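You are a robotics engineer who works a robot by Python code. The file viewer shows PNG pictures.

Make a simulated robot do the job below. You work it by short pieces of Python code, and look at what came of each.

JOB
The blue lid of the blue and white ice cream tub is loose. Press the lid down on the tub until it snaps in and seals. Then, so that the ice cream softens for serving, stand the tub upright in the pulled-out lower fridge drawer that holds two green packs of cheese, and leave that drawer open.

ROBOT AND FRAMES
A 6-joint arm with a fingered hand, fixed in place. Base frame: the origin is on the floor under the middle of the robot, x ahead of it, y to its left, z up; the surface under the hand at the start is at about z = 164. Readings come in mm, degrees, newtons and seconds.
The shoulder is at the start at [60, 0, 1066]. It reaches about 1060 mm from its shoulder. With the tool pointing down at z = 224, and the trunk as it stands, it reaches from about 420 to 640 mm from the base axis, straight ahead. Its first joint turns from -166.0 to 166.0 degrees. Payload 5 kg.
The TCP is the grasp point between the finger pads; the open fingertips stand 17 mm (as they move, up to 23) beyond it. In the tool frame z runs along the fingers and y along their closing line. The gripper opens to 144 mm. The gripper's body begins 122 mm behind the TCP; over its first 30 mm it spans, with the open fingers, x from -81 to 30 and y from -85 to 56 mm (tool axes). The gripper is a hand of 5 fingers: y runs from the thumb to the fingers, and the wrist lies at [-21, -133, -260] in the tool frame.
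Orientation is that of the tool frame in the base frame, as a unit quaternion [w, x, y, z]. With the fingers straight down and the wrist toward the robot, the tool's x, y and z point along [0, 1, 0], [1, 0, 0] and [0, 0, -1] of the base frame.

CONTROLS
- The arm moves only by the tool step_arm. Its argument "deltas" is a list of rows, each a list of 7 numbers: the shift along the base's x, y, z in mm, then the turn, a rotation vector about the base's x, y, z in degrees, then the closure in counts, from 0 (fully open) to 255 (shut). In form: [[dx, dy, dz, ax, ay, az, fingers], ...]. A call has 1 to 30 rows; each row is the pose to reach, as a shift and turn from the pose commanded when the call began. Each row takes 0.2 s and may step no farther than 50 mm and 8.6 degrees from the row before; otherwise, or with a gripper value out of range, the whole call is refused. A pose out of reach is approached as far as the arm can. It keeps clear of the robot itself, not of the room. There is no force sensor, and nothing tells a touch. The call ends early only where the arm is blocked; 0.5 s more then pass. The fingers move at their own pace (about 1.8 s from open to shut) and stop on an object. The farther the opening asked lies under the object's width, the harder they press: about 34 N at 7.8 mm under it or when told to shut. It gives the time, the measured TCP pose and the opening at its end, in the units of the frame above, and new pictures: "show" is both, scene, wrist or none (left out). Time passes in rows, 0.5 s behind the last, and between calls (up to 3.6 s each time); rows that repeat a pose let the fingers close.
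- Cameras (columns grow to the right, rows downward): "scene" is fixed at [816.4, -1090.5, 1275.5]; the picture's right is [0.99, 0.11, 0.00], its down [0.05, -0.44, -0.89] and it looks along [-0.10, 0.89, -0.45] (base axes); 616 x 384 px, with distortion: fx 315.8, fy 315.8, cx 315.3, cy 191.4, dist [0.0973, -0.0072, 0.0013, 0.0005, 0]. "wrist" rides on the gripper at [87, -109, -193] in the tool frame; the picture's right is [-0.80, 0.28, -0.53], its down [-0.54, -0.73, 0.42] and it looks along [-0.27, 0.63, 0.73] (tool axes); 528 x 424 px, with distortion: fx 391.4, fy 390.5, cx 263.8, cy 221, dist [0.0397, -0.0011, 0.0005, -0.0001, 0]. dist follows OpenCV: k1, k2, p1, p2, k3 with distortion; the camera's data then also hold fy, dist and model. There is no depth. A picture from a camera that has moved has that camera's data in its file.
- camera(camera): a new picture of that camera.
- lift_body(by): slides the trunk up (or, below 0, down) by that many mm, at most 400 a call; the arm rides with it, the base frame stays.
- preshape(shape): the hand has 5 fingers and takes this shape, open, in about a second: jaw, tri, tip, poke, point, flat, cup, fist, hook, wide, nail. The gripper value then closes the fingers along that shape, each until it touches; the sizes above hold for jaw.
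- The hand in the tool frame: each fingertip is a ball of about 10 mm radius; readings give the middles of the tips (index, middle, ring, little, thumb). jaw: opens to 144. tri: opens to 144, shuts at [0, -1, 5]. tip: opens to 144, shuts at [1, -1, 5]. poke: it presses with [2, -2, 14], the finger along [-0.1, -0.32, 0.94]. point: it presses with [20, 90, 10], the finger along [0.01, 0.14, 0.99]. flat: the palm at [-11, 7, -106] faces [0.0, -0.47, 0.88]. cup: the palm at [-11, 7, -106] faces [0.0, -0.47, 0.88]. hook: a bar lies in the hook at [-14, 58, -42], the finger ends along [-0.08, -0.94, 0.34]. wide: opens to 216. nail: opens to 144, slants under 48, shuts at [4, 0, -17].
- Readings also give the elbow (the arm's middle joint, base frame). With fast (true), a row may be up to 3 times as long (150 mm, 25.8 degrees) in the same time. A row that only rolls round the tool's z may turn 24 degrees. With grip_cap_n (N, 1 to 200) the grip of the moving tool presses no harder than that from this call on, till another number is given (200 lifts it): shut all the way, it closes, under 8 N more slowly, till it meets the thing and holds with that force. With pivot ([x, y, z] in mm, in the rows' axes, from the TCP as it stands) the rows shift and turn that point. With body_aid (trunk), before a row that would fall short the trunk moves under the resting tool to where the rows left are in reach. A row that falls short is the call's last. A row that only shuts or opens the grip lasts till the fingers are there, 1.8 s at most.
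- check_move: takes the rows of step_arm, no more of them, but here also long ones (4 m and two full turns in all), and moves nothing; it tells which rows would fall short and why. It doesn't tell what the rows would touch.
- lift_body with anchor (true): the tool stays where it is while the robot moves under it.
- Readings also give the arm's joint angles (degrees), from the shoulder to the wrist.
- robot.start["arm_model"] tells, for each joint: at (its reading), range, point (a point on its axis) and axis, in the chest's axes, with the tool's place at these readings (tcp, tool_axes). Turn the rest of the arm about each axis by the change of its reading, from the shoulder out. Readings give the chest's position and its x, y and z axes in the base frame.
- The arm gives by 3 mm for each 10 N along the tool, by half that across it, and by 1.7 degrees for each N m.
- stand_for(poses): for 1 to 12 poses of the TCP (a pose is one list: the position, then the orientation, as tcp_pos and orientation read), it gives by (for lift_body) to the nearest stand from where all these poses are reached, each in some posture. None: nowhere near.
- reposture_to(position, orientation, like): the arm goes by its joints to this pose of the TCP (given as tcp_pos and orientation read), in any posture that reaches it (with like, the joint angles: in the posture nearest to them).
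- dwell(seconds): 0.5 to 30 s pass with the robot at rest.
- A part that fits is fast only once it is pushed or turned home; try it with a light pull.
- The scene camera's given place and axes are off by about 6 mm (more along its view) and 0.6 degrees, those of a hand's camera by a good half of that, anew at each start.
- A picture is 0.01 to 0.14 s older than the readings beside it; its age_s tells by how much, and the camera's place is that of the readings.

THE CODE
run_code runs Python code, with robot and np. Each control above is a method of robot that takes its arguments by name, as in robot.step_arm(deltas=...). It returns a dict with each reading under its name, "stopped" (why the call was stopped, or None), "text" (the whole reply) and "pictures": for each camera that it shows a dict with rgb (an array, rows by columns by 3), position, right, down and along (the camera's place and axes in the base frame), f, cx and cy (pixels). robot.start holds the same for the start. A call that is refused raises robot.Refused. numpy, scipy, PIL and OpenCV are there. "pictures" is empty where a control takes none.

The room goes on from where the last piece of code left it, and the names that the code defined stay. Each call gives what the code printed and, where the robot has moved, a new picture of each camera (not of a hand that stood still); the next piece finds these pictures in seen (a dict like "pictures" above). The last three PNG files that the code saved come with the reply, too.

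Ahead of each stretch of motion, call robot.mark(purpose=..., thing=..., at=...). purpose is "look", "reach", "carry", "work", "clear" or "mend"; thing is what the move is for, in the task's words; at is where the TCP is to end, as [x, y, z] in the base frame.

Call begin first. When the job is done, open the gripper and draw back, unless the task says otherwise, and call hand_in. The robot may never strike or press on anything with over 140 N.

Request:
begin()

```text
The code runs in /workdir/runs/start0.
clock: 0.0
tcp_pos: [461.3, -266.0, 1170.4]
orientation: [0.0, 0.707, 0.707, 0.0]
gripper_width: 143.5
shape: jaw
fingertips: [[8.4, 81.0, 5.2], [-15.5, 82.7, 6.7], [-39.6, 82.7, 0.2], [-61.1, 80.4, -25.6], [0.1, -83.0, 3.1]]
joint angles: [46.9, -9.4, 0.0, 103.3, 9.3, 73.3, -75.8]
elbow: [46.2, 13.6, 1417.3]
trunk travel left (down, up): [-475.0, 115.0]
chest position: [0.1, -1.4, 1065.9]
chest axes: [[1.0, 0.0002, -0.0003], [-0.0002, 1.0, 0.0002], [0.0003, -0.0002, 1.0]]
at 0 s; pictures: scene, wrist
```

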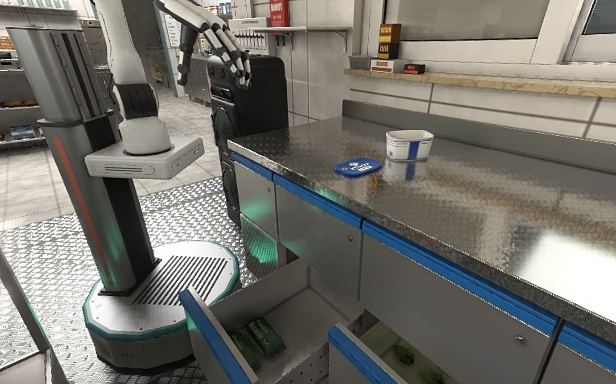

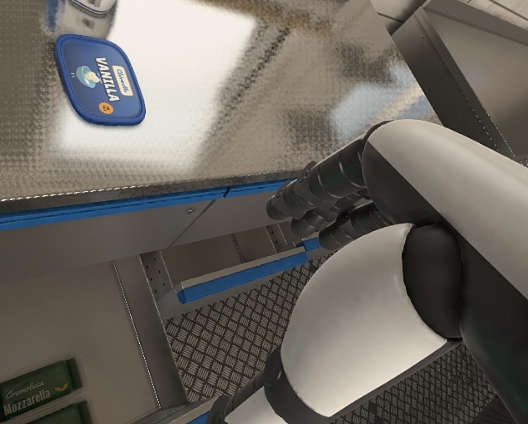

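```python
import numpy as np, cv2, json
from PIL import Image
s=robot.start
for k,v in s.items():
    if k not in('pictures',): print(k, ':', v)
for c,p in s['pictures'].items():
    print(c,{k:v for k,v in p.items() if k!='rgb'})
    Image.fromarray(p['rgb']).resize((p['rgb'].shape[1]*3,p['rgb'].shape[0]*3),Image.LANCZOS).save(f'{c}0.png')
```

```text
stopped : None
text : clock: 0.0
tcp_pos: [461.3, -266.0, 1170.4]
orientation: [0.0, 0.707, 0.707, 0.0]
gripper_width: 143.5
shape: jaw
fingertips: [[8.4, 81.0, 5.2], [-15.5, 82.7, 6.7], [-39.6, 82.7, 0.2], [-61.1, 80.4, -25.6], [0.1, -83.0, 3.1]]
joint angles: [46.9, -9.4, 0.0, 103.3, 9.3, 73.3, -75.8]
elbow: [46.2, 13.6, 1417.3]
trunk travel left (down, up): [-475.0, 115.0]
chest position: [0.1, -1.4, 1065.9]
chest axes: [[1.0, 0.0002, -0.0003], [-0.0002, 1.0, 0.0002], [0.0003, -0.0002, 1.0]]
clock : 0.0
tcp_pos : [461.3, -266.0, 1170.4]
orientation : [0.0, 0.707, 0.707, 0.0]
gripper_width : 143.5
shape : jaw
fingertips : [[8.4, 81.0, 5.2], [-15.5, 82.7, 6.7], [-39.6, 82.7, 0.2], [-61.1, 80.4, -25.6], [0.1, -83.0, 3.1]]
joint angles : [46.9, -9.4, 0.0, 103.3, 9.3, 73.3, -75.8]
elbow : [46.2, 13.6, 1417.3]
trunk travel left (down, up) : [-475.0, 115.0]
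chest position : [0.1, -1.4, 1065.9]
chest axes : [[1.0, 0.0002, -0.0003], [-0.0002, 1.0, 0.0002], [0.0003, -0.0002, 1.0]]
arm_model : {'at': [46.93, -9.39, 0.0, 103.34, 9.35, 73.35, -75.85], 'range': [[-164.0, 164.0], [-84.0, 118.0], [0.0, 0.0], [2.0, 147.0], [-164.0, 164.0], [-164.0, 164.0], [-172.0, 172.0]], 'point': [[59.7, 0.2, -171.4], [59.7, 0.2, 0.3], [47.8, 12.9, 105.0], [46.5, 14.2, 355.6], [137.8, -83.4, 385.7], [327.8, -286.7, 366.5], [370.0, -286.7, 310.6]], 'axis': [[0.0003, -0.0002, -1.0], [0.7305, 0.6829, 0.0001], [0.0, 0.0, 0.0], [0.7305, 0.6829, 0.0001], [0.6813, -0.7288, -0.0686], [0.9715, 0.2119, 0.1061], [0.6021, -0.0001, -0.7985]], 'slides': [False, False, False, False, False, False, False], 'tcp': [461.2, -265.5, 106.4], 'tool_axes': [[-0.0002, 1.0, -0.0003], [1.0, 0.0002, 0.0003], [0.0003, -0.0003, -1.0]]}
scene {'position': array([  816.4, -1090.5,  1275.5]), 'right': array([0.9939, 0.11  , 0.    ]), 'down': array([ 0.0492, -0.4443, -0.8945]), 'along': array([-0.0984,  0.8891, -0.447 ]), 'f': 315.8, 'cx': 315.3, 'cy': 191.4, 'fy': 315.8, 'dist': array([ 0.0973, -0.0072,  0.0013,  0.0005,  0.    ]), 'model': 'radial', 'age_s': 0.034}
wrist {'position': array([ 352.6, -179.2, 1363.9]), 'right': array([ 0.284 , -0.7966,  0.5337]), 'down': array([-0.7259, -0.5423, -0.423 ]), 'along': array([ 0.6264, -0.2673, -0.7323]), 'f': 391.4, 'cx': 263.8, 'cy': 221.0, 'fy': 390.5, 'dist': array([ 0.0397, -0.0011,  0.0005, -0.0001,  0.    ]), 'model': 'radial', 'age_s': 0.034}
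at 0 s; pictures: scene0.png, wrist0.png
```

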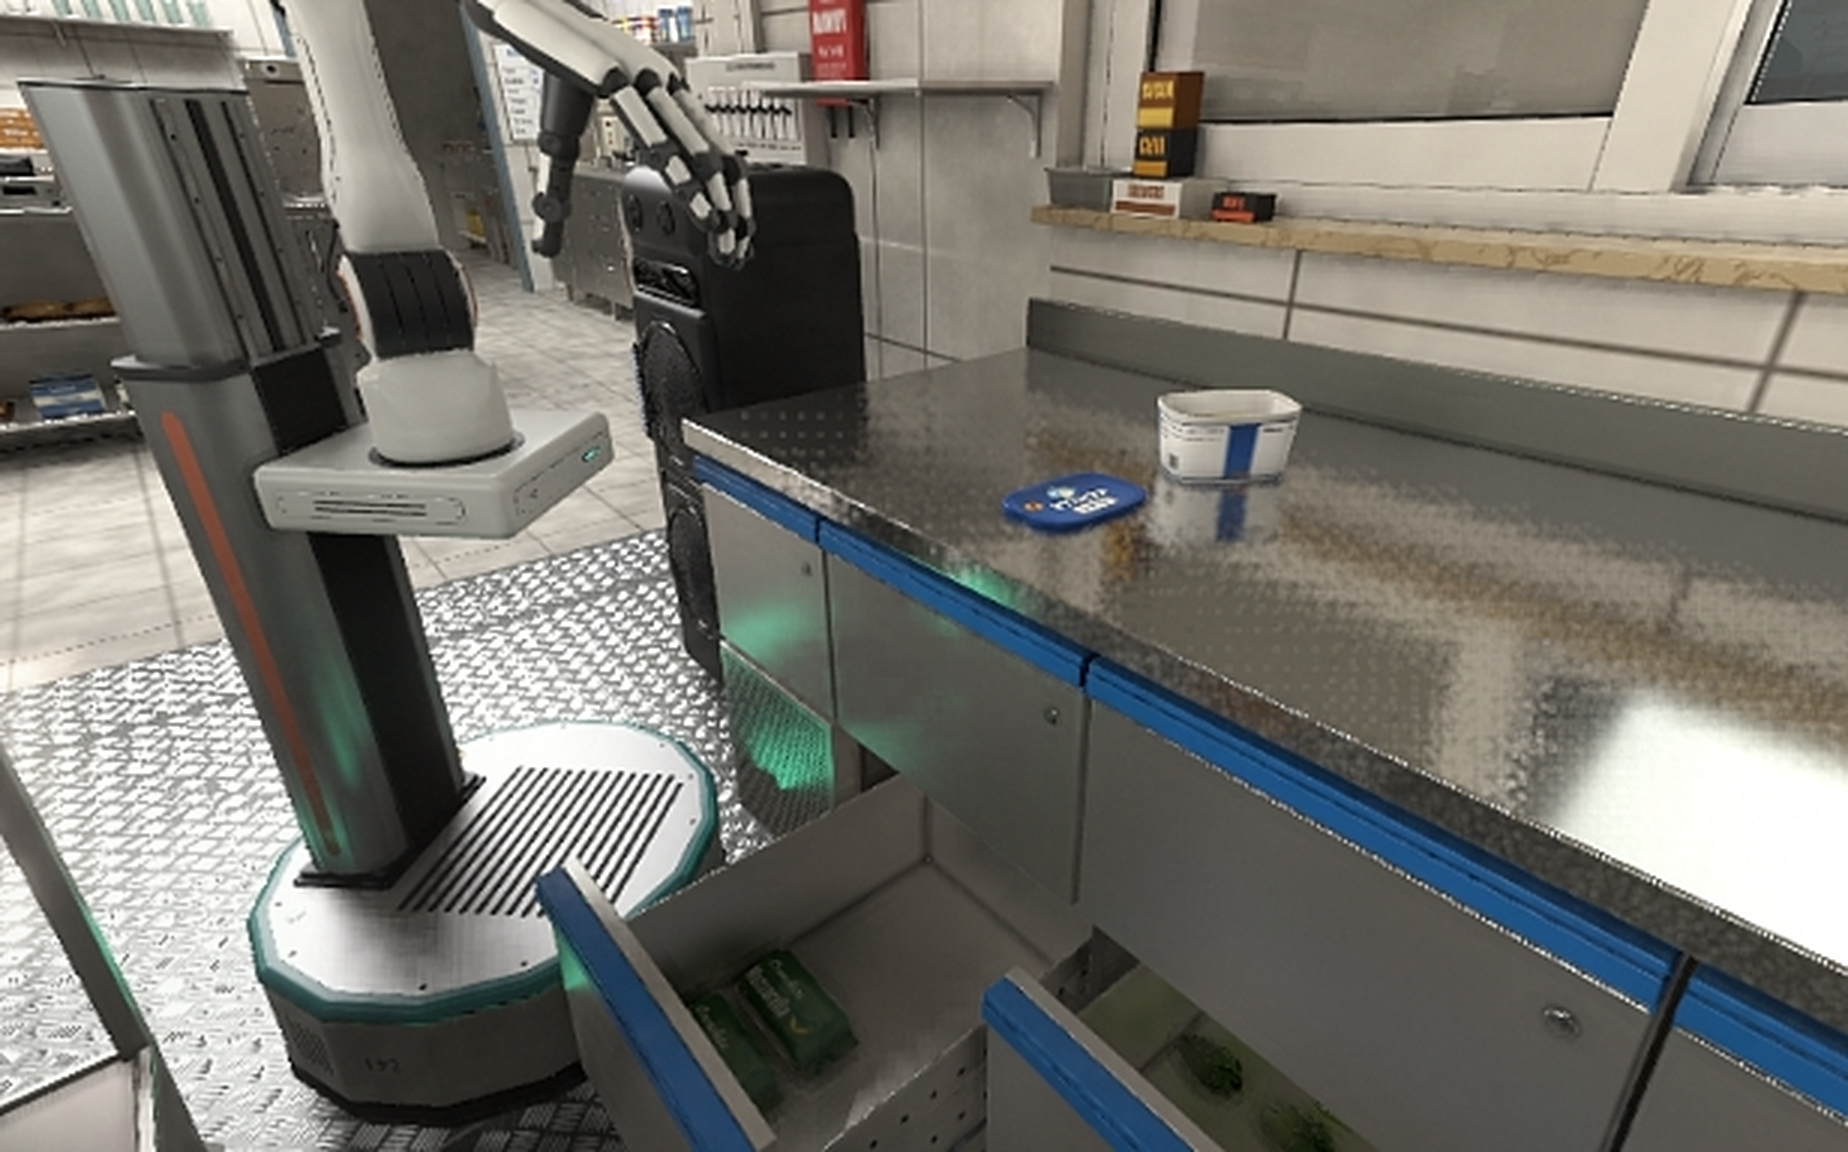

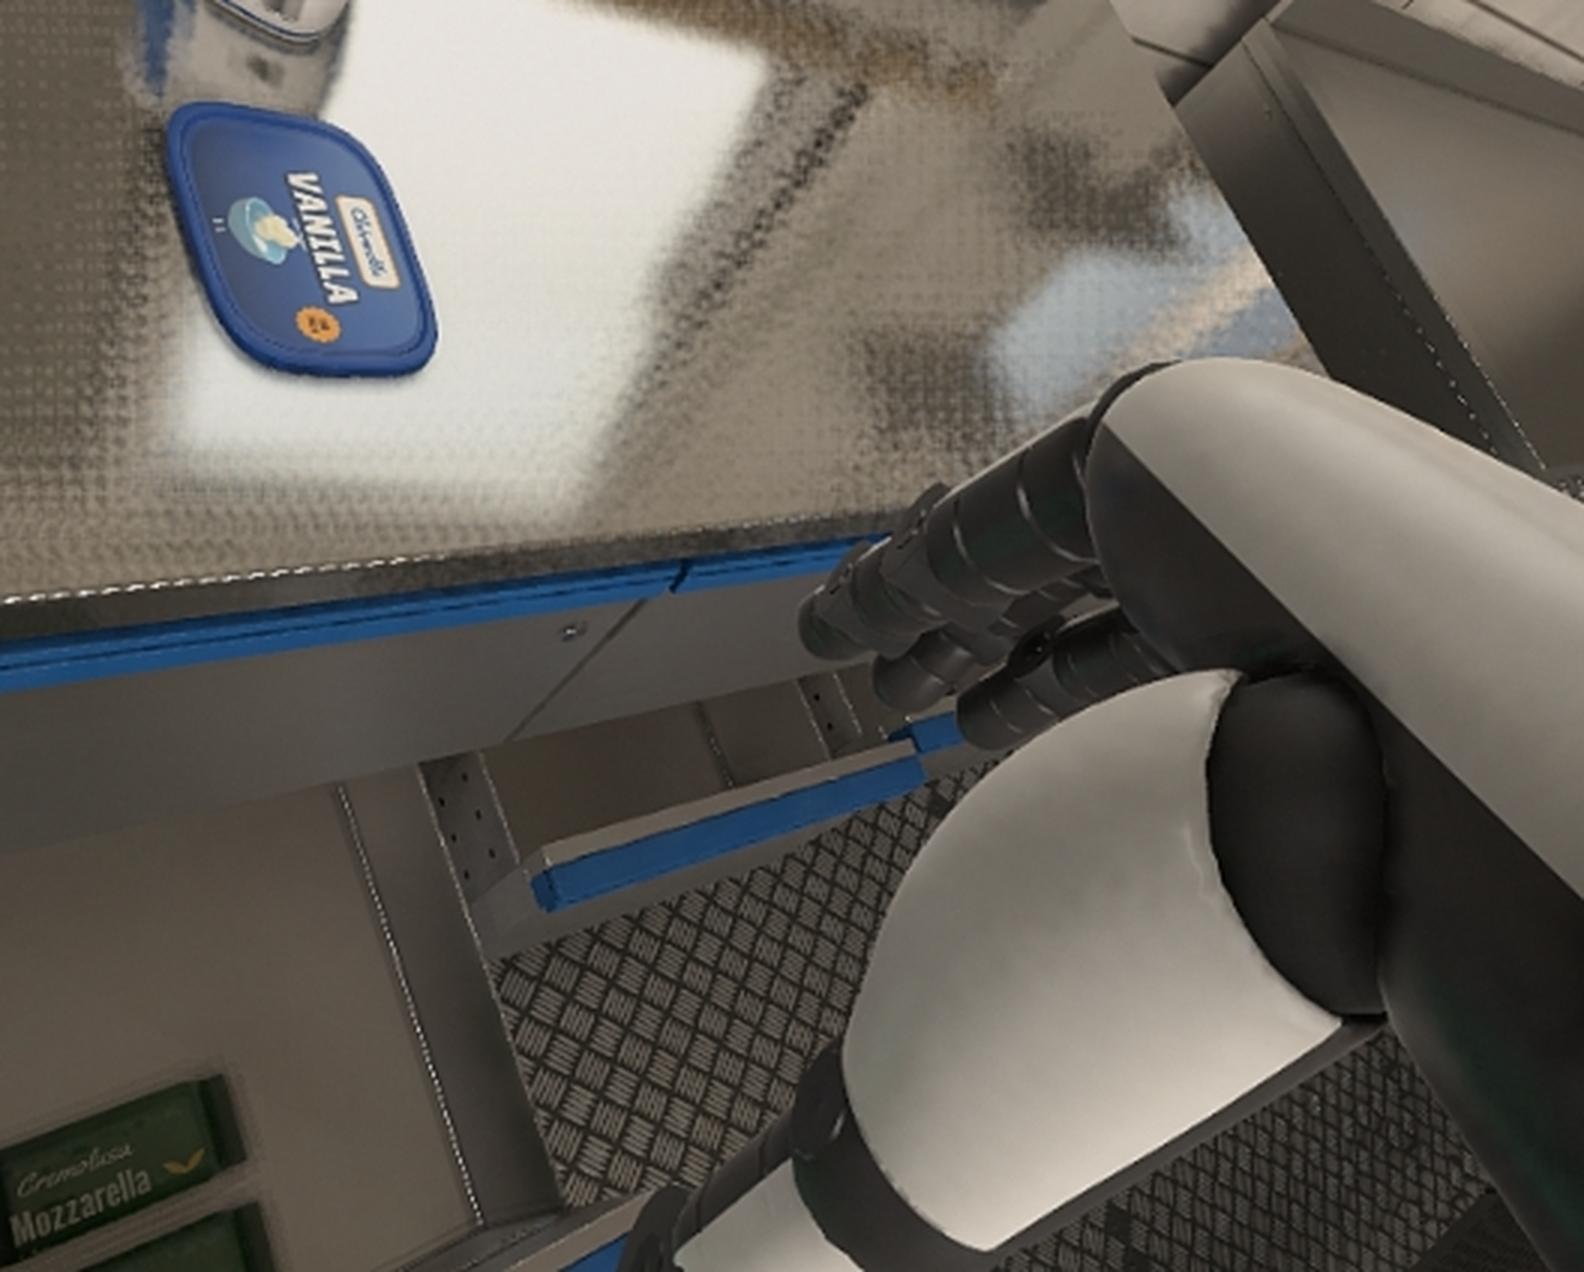

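```python
from scipy.spatial.transform import Rotation as Rot
def K(p): return np.array([[p['f'],0,p['cx']],[0,p.get('fy',p['f']),p['cy']],[0,0,1.]])
def Rc(p):
    R=np.array([p['right'],p['down'],p['along']],float)
    u,_,vt=np.linalg.svd(R); return u@vt
def ray(p,uv):
    n=cv2.undistortPoints(np.array(uv,float).reshape(-1,1,2),K(p),np.array(p['dist'],float)).reshape(-1,2)
    d=np.c_[n,np.ones(len(n))]@Rc(p)
    d/=np.linalg.norm(d,axis=1)[:,None]
    return d if np.ndim(uv)>1 else d[0]
def onz(p,uv,z):
    d=ray(p,uv); o=np.array(p['position'],float)
    return o+d*((z-o[2])/d[...,2])[...,None]
def proj(p,X):
    X=np.array(X,float); Xc=(X.reshape(-1,3)-p['position'])@Rc(p).T
    uv,_=cv2.projectPoints(Xc,np.zeros(3),np.zeros(3),K(p),np.array(p['dist'],float))
    uv=uv.reshape(-1,2)
    return uv if X.ndim>1 else uv[0]
def tri(obs):
    A=np.zeros((3,3));b=np.zeros(3)
    for p,uv in obs:
        d=ray(p,uv);M=np.eye(3)-np.outer(d,d);A+=M;b+=M@p['position']
    X=np.linalg.solve(A,b)
    return X,[np.round(proj(p,X)-np.array(uv),2) for p,uv in obs]
def crop(p,box,sc,name,marks=None,lines=None,gamma=1.0,grid=10):
    x0,y0,x1,y1=box
    rgb=p['rgb'] if isinstance(p,dict) else p
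    im=cv2.resize(np.ascontiguousarray(rgb[y0:y1,x0:x1]),None,fx=sc,fy=sc,interpolation=cv2.INTER_CUBIC)
    if gamma!=1: im=(255*(im/255.)**gamma).astype(np.uint8)
    f=lambda u,v:(int(round((u-x0+.5)*sc-.5)),int(round((v-y0+.5)*sc-.5)))
    if grid:
        for u in range((x0//grid+1)*grid,x1,grid):
            a=f(u,y0); cv2.line(im,(a[0],0),(a[0],8),(255,255,0),1); cv2.putText(im,str(u),(a[0]-12,20),0,.4,(255,255,0),1)
        for v in range((y0//grid+1)*grid,y1,grid):
            a=f(x0,v); cv2.line(im,(0,a[1]),(8,a[1]),(255,255,0),1); cv2.putText(im,str(v),(10,a[1]+4),0,.4,(255,255,0),1)
    if marks is not None:
        for m in marks: cv2.drawMarker(im,f(*m),(255,0,0),cv2.MARKER_CROSS,9,1)
    if lines is not None:
        cols=[(255,0,0),(0,255,0),(255,0,255),(0,255,255),(255,160,0)]
        for i,L in enumerate(lines):
            cv2.polylines(im,[np.array([f(*m) for m in L],np.int32)],False,cols[i%5],1,cv2.LINE_AA)
    Image.fromarray(im).save(name)
S0=s['pictures']['scene'];W0=s['pictures']['wrist']
crop(S0,(325,120,445,190),12,'a.png')
crop(W0,(40,0,170,135),9,'b.png')
crop(S0,(165,240,400,384),6,'c.png',gamma=.7)
```

```text
at 0 s; pictures: a.png, b.png, c.png
```

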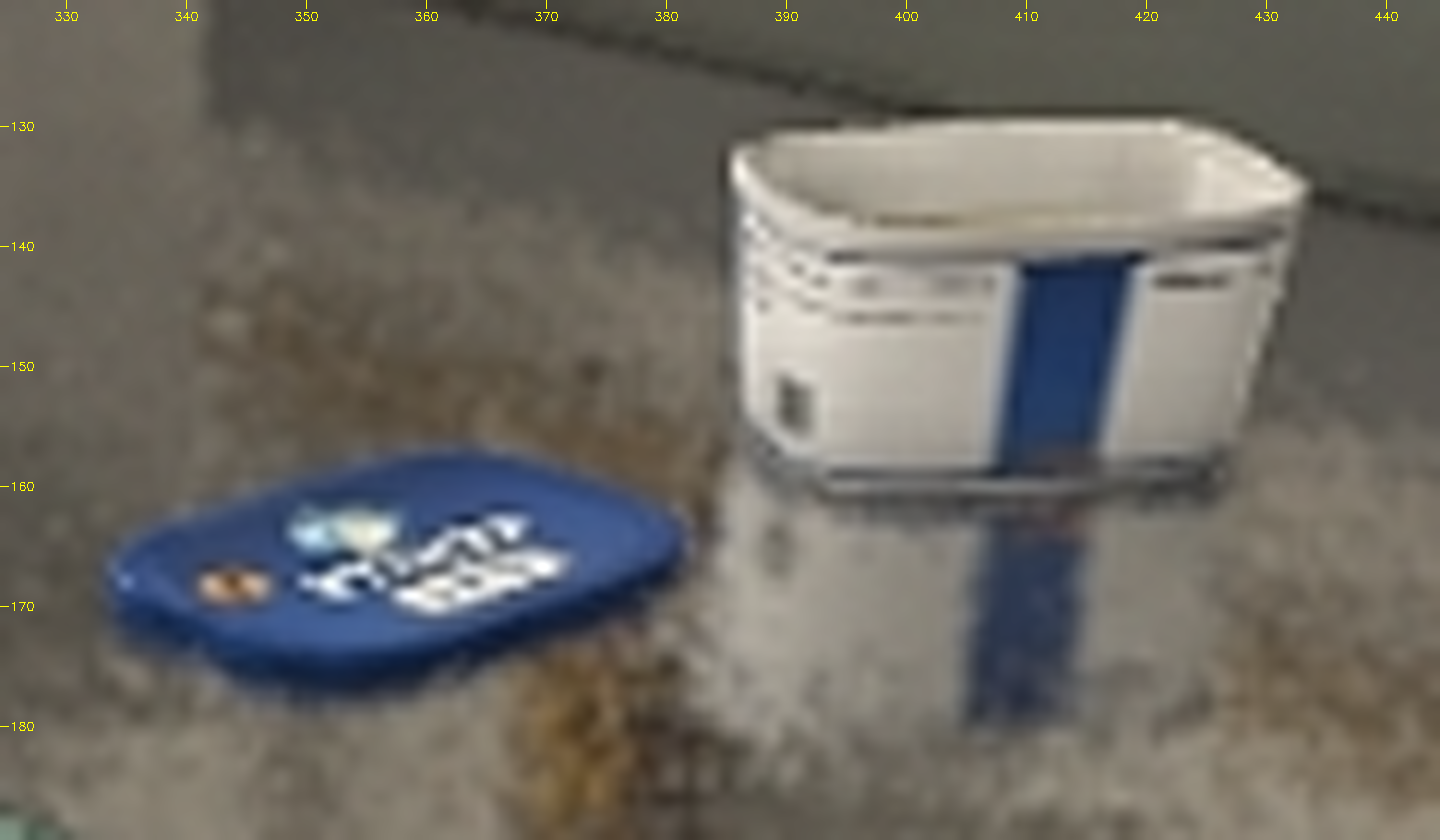

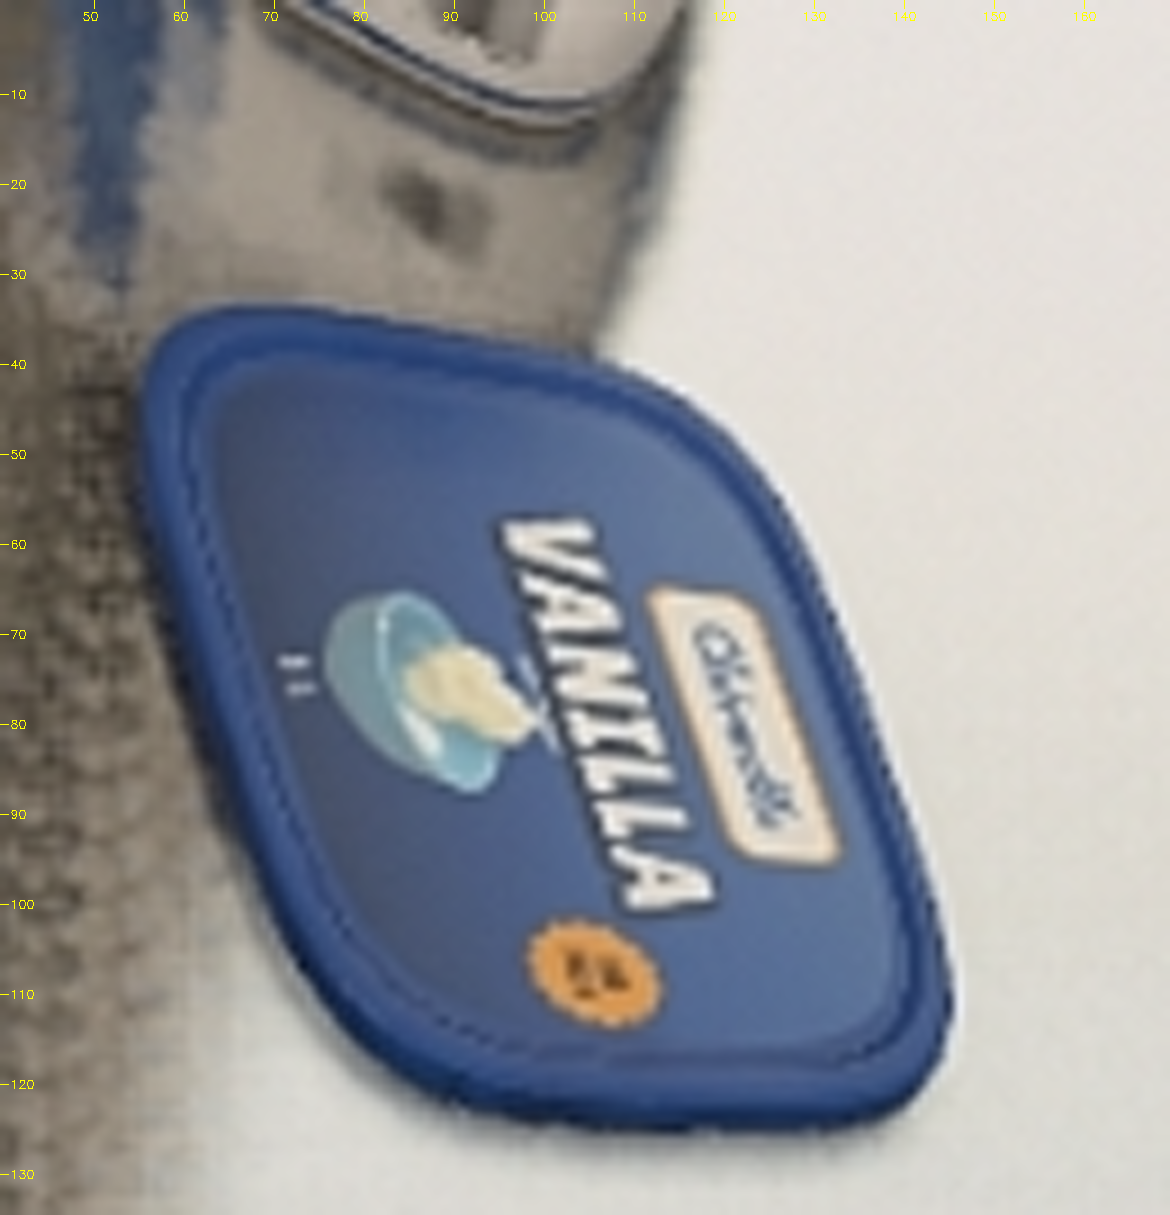

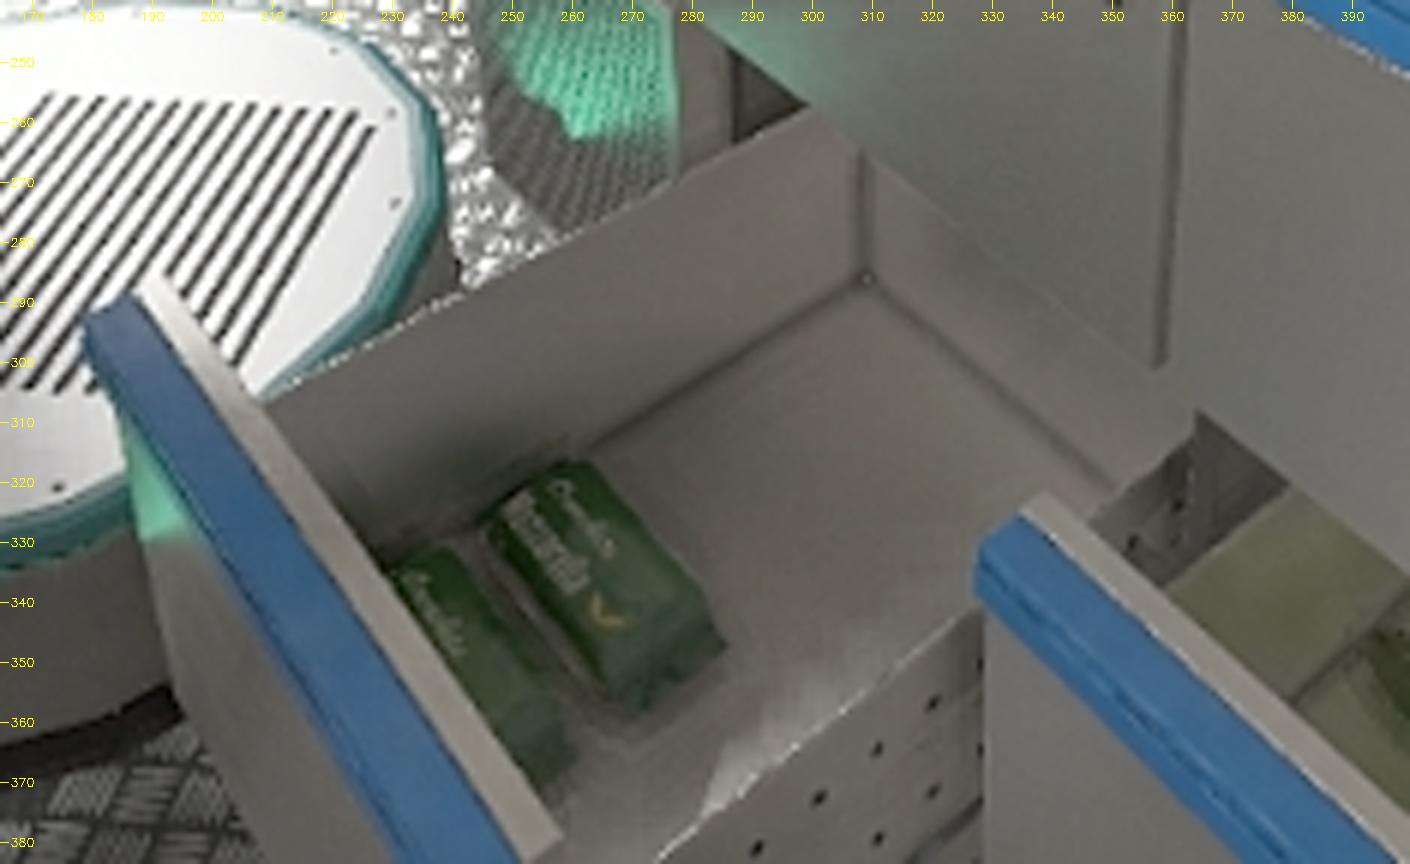

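```python
np.set_printoptions(precision=2,suppress=True,linewidth=160)
print('orange',tri([(S0,(343.8,168.2)),(W0,(105.5,107.6))]))
print('scoop',tri([(S0,(355,163.5)),(W0,(91.5,76.5))]))
print('label',tri([(S0,(364.5,168.2)),(W0,(122,80.3))]))
print('lock',tri([(S0,(350.3,238.3)),(W0,(189.7,210.3))]))
print('leaf',tri([(S0,(265,342)),(W0,(61.5,388))]))
print('drawer2 front corner',tri([(S0,(338.5,322)),(W0,(180.5,282))]))
print('gap handles',tri([(S0,(361.7,219)),(W0,(228,187.5))]))
crop(W0,(0,150,340,424),4,'a.png',gamma=.7,grid=20)
crop(S0,(200,90,616,384),4,'b.png',gamma=.8,grid=20)
```

```text
orange (array([802.63, -49.52, 849.5 ]), [array([ 0.03, -0.03]), array([-0.03,  0.1 ])])
scoop (array([841.28,  -2.79, 849.91]), [array([-0.13,  0.14]), array([ 0.11, -0.42])])
label (array([875.34, -37.78, 847.99]), [array([ 0.06, -0.06]), array([-0.05,  0.18])])
lock (array([ 833.68, -261.17,  699.32]), [array([-0.4 ,  0.28]), array([ 0.17, -0.71])])
leaf (array([ 528.75, -266.93,  204.99]), [array([-0.65,  0.26]), array([ 0.17, -1.12])])
drawer2 front corner (array([ 808.29, -361.87,  450.27]), [array([-0.41,  0.23]), array([ 0.09, -0.58])])
gap handles (array([ 863.08, -292.73,  791.5 ]), [array([-0.25,  0.2 ]), array([ 0.13, -0.46])])
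at 0 s; pictures: a.png, b.png
```

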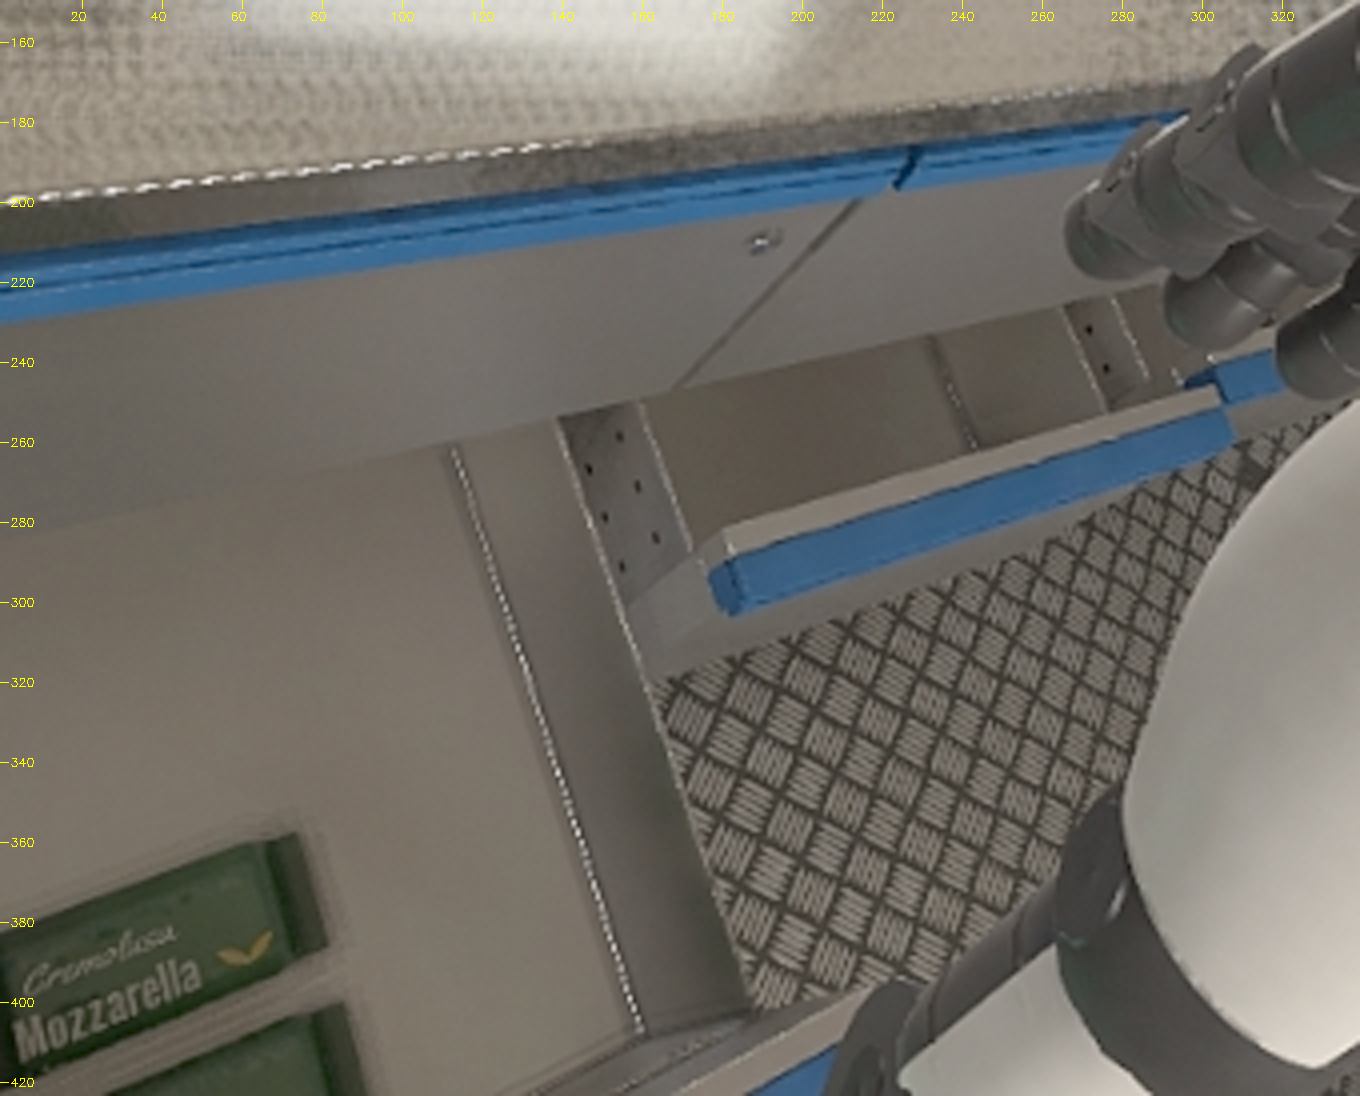

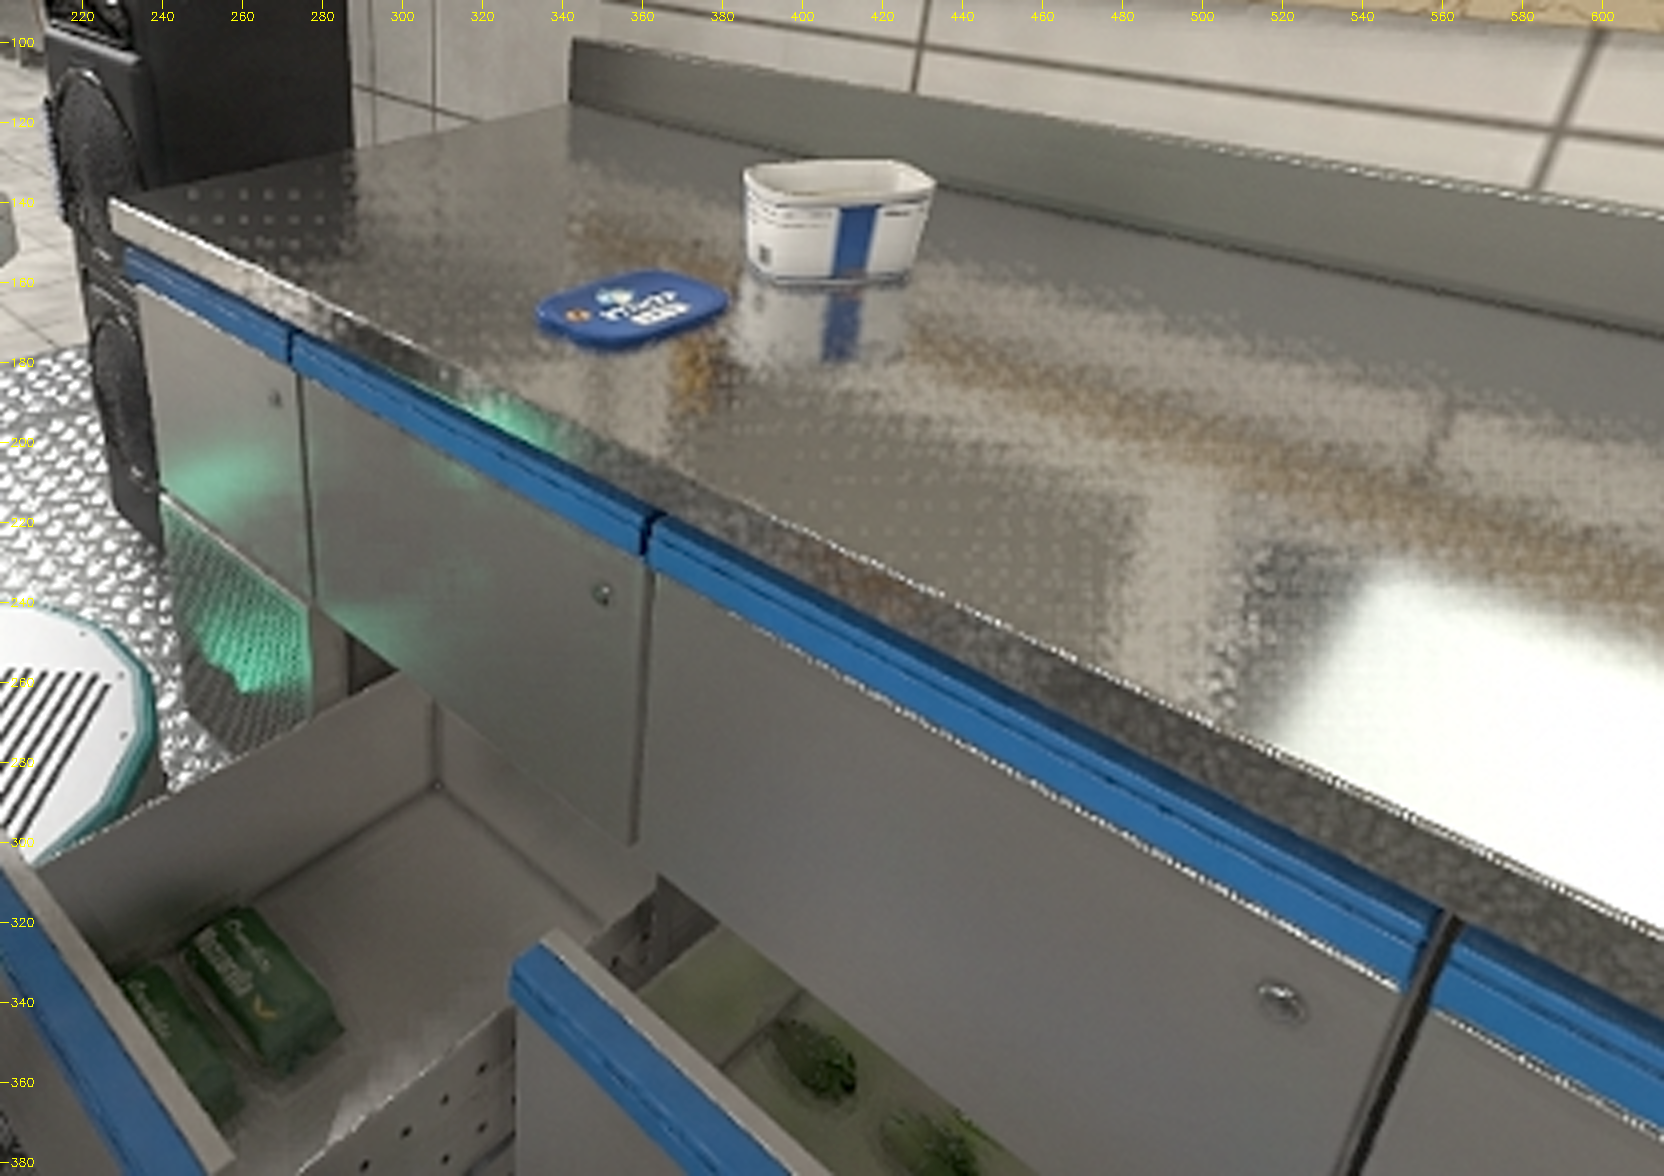

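```python
zc=840
print('counter edge scene',onz(S0,[(228,139),(400,222.5),(460,250.5),(600,316)],zc))
print('counter edge wrist',onz(W0,[(2,199.5),(140,186),(280,172.5)],zc))
print('back',onz(S0,[(342,114.5),(616,173)],zc))
print('drawer floor corner',onz(S0,[(309,286),(263,313.5),(350,320)],164))
print('drawer floor wrist',onz(W0,[(112.5,261),(160,408),(132,423)],164))
print('drawer front top',onz(S0,[(192,285.5),(187,288.5),(178.5,293.5),(258,379)],450))
for z in (330,350,370,390):
    print(z,'far wall',onz(S0,[(207,307),(300,257)],z).ravel(),'near',onz(S0,[(275,383),(328,341),(364,312)],z).ravel(), onz(W0,[(138.5,254),(187,402)],z).ravel())
print('cheese',onz(S0,[(245,326),(260,316),(285,347),(268,359)],185))
lidw=[(56,42),(60,35.5),(70,33.5),(90,36),(106,39.5),(116,43.5),(124,52),(133,70),(142,95),(145.5,110),(143,119),(136,122),(120,123),(100,122),(88,120),(79,113),(72,102),(64,82),(57,58)]
L=onz(W0,lidw,849)
print(cv2.minAreaRect(L[:,:2].astype(np.float32)))
tubrim=[(385.5,133),(390,130.5),(400,129.8),(412,129.3),(422,129.3),(427,131),(433.5,135),(431,137),(420,138.5),(405,139.5),(395,139.3),(389,137)]
for z in (915,920,925,930,935):
    print(z,cv2.minAreaRect(onz(S0,tubrim,z)[:,:2].astype(np.float32)))
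print('tub base',onz(S0,[(387,156),(393,160.3),(402,161),(415,160.5),(425,159.5),(427,157)],zc))
print('tub base W',onz(W0,[(70,1),(85,9),(100,14),(107,13),(115,2)],zc))
```

```text
counter edge scene [[ 266.16  263.36  840.  ]
 [ 955.58 -377.28  840.  ]
 [1070.08 -478.84  840.  ]
 [1238.94 -629.5   840.  ]]
counter edge wrist [[ 589.33  -37.89  840.  ]
 [ 718.08 -159.75  840.  ]
 [ 932.72 -364.74  840.  ]]
back [[ 765.74  811.16  840.  ]
 [1671.3    17.17  840.  ]]
drawer floor corner [[654.92  87.62 164.  ]
 [475.08 -98.25 164.  ]
 [855.77 -91.57 164.  ]]
drawer floor wrist [[ 895.42 -199.39  164.  ]
 [ 586.01 -531.81  164.  ]
 [ 525.81 -477.17  164.  ]]
drawer front top [[ 275.27 -253.02  450.  ]
 [ 264.67 -268.64  450.  ]
 [ 247.02 -293.82  450.  ]
 [ 606.07 -561.52  450.  ]]
330 far wall [ 305.88 -235.27  330.    612.63   94.55  330.  ] near [ 629.13 -491.2   330.    776.22 -335.81  330.    901.81 -197.85  330.  ] [ 876.01 -244.25  330.    591.77 -541.91  330.  ]
350 far wall [ 316.67 -253.36  350.    616.94   69.48  350.  ] near [ 633.09 -503.87  350.    777.07 -351.77  350.    900.01 -216.73  350.  ] [ 865.89 -242.99  350.    587.15 -534.9   350.  ]
370 far wall [ 327.47 -271.45  370.    621.25   44.41  370.  ] near [ 637.06 -516.55  370.    777.92 -367.73  370.    898.2  -235.62  370.  ] [ 855.76 -241.74  370.    582.52 -527.88  370.  ]
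390 far wall [ 338.27 -289.55  390.    625.56   19.34  390.  ] near [ 641.02 -529.23  390.    778.77 -383.7   390.    896.39 -254.5   390.  ] [ 845.64 -240.48  390.    577.89 -520.86  390.  ]
cheese [[ 424.66 -186.02  185.  ]
 [ 472.28 -131.11  185.  ]
 [ 607.55 -263.54  185.  ]
 [ 554.76 -317.32  185.  ]]
((851.6932373046875, -14.378524780273438), (174.83885192871094, 118.71907043457031), 45.191558837890625)
915 ((1047.183349609375, 169.27203369140625), (175.9481201171875, 129.9515838623047), 13.557534217834473)
920 ((1043.9825439453125, 151.7994842529297), (173.5077362060547, 128.1492156982422), 13.557511329650879)
925 ((1040.781494140625, 134.32687377929688), (171.06735229492188, 126.34685516357422), 13.557489395141602)
930 ((1037.5806884765625, 116.8543701171875), (168.6270751953125, 124.54440307617188), 13.557591438293457)
935 ((1034.3800048828125, 99.38175964355469), (166.1867218017578, 122.74212646484375), 13.55744743347168)
tub base [[ 967.37  117.74  840.  ]
 [ 985.63   72.07  840.  ]
 [1018.24   67.87  840.  ]
 [1067.04   77.91  840.  ]
 [1105.82   92.28  840.  ]
 [1118.57  120.84  840.  ]]
tub base W [[ 967.76  110.27  840.  ]
 [ 974.87   87.02  840.  ]
 [ 988.84   66.76  840.  ]
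 [1003.11   61.32  840.  ]
 [1043.29   68.08  840.  ]]
at 0 s; pictures: none, as the robot has not moved
```

```python
def topview(p,z,c,half,res,name=None,yaw=0,gamma=1,grid=20,lines=None):
    n=int(2*half/res); g=(np.arange(n)+.5)*res-half
    ca,sa=np.cos(np.radians(yaw)),np.sin(np.radians(yaw))
    A,B=np.meshgrid(g,-g)
    X=np.stack([c[0]+A*ca-B*sa,c[1]+A*sa+B*ca,np.full_like(A,z)],-1)
    uv=proj(p,X.reshape(-1,3)).reshape(n,n,2).astype(np.float32)
    im=cv2.remap(p['rgb'],uv[...,0],uv[...,1],cv2.INTER_CUBIC)
    if gamma!=1: im=(255*(im/255.)**gamma).astype(np.uint8)
    if grid:
        for t in np.arange(-(half//grid)*grid,half,grid):
            k=int((t+half)/res)
            cv2.line(im,(k,0),(k,8),(255,255,0),1);cv2.putText(im,str(int(t)),(k-10,20),0,.4,(255,255,0),1)
            k=int((half-t)/res)
            cv2.line(im,(0,k),(8,k),(255,255,0),1);cv2.putText(im,str(int(t)),(10,k+4),0,.4,(255,255,0),1)
    if lines is not None:
        cols=[(255,0,0),(0,255,0),(255,0,255),(0,255,255),(255,160,0)]
        for i,Ln in enumerate(lines):
            d=np.array(Ln)[:,:2]-np.array(c[:2]); a=d@[ca,sa]; b=d@[-sa,ca]
            cv2.polylines(im,[np.round(np.c_[(a+half)/res-.5,(half-b)/res-.5]*8).astype(np.int32)],False,cols[i%5],1,cv2.LINE_AA,3)
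    if name: Image.fromarray(im).save(name)
    return im
topview(W0,849,(852,-14),110,.25,'a.png',yaw=45)
am=s['arm_model']
AX=np.array(am['axis'],float);PT=np.array(am['point'],float);Q0=np.array(am['at'],float);RNG=np.array(am['range'])
T0=np.array(am['tcp'],float);R0=np.array(am['tool_axes'],float).T
def fk(q,chest=(0.1,-1.4,1065.9),full=False):
    R=np.eye(3);t=np.zeros(3);pts=[]
    for i in range(7):
        pts.append(R@PT[i]+t+chest)
        if i==2: continue
        Ri=Rot.from_rotvec(AX[i]/np.linalg.norm(AX[i])*np.radians(q[i]-Q0[i])).as_matrix()
        t=R@(PT[i]-Ri@PT[i])+t;R=R@Ri
    if full: return R@T0+t+chest,R@R0,np.array(pts)
    return R@T0+t+chest,R@R0
from scipy.optimize import least_squares
IDX=[0,1,3,4,5,6]
def ik(P,R,q0,cz=1065.9):
    def f(x):
        q=np.zeros(7);q[IDX]=x
        p,r=fk(q,np.array([0.1,-1.4,cz]))
        return np.r_[p-P,300*Rot.from_matrix(r@R.T).as_rotvec()]
    x0=np.clip(np.array(q0)[IDX],RNG[IDX,0]+.01,RNG[IDX,1]-.01)
    o=least_squares(f,x0,bounds=(RNG[IDX,0],RNG[IDX,1]))
    q=np.zeros(7);q[IDX]=o.x
    return q,np.linalg.norm(o.fun)
def Rtool(yaw,th=0):
    # yaw: direction of the thing's long axis; thumb on its left, fingers on its right; th: tilt of the fingers forward along it
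    a=np.array([np.cos(np.radians(yaw)),np.sin(np.radians(yaw)),0]);k=np.array([0,0,1.]);b=np.cross(k,a)
    z=a*np.sin(np.radians(th))-k*np.cos(np.radians(th));y=-b
    return np.c_[np.cross(y,z),y,z]
def quat(R):
    x,y,z,w=Rot.from_matrix(R).as_quat();return [w,x,y,z]
def Rq(q): return Rot.from_quat([q[1],q[2],q[3],q[0]]).as_matrix()
for th in (35,45,50,55,60):
  for off in (15,30):
    a=np.array([np.cos(np.radians(13.5)),np.sin(np.radians(13.5)),0])
    P=np.array([1040,125,900])-off*a
    q,e=ik(P,Rtool(13.5,th),[-10,70,0,30,0,40,0])
    print(th,off,q,round(e,1))
# tub overlay
def rrect(Lx,Wy,r,n=12):
    pts=[]
    for i,(sx,sy) in enumerate([(1,1),(-1,1),(-1,-1),(1,-1)]):
        for t in np.linspace(0,np.pi/2,n)+i*np.pi/2:
            pts.append((sx*(Lx/2-r)+r*np.cos(t),sy*(Wy/2-r)+r*np.sin(t)))
    return np.array(pts+[pts[0]])
def place(pts,c,yaw,z):
    ca,sa=np.cos(np.radians(yaw)),np.sin(np.radians(yaw))
    return np.c_[c[0]+pts[:,0]*ca-pts[:,1]*sa,c[1]+pts[:,0]*sa+pts[:,1]*ca,np.full(len(pts),z)]
crop(S0,(375,120,445,170),16,'b.png',lines=[proj(S0,place(rrect(170,114,35),(1040,128),15,925)),proj(S0,place(rrect(150,98,30),(1040,128),15,840))])
```

```text
35 15 [-15.08  81.76   0.    11.76 -63.71  68.32  98.85] 26.5
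35 30 [-15.28  81.48   0.    11.76 -64.11  70.37  97.79] 14.9
45 15 [-15.51  83.52   0.    11.76 -67.43  62.67 110.61] 0.9
45 30 [-15.56  71.77   0.    33.6  -71.97  55.68 123.29] 0.0
50 15 [-15.56  73.65   0.    32.64 -76.03  52.17 131.44] 0.0
50 30 [-15.6   68.27   0.    42.68 -79.75  49.83 138.22] 0.0
55 15 [-15.59  70.77   0.    40.77 119.71 -47.58  -8.37] 0.0
55 30 [-15.63  66.54   0.    48.69 115.21 -46.48  -3.16] 0.0
60 15 [-15.62  69.58   0.    45.95 108.43 -45.5    4.76] 0.0
60 30 [-15.66  65.91   0.    52.9  104.33 -45.23   9.89] 0.0
at 0 s; pictures: a.png, b.png
```

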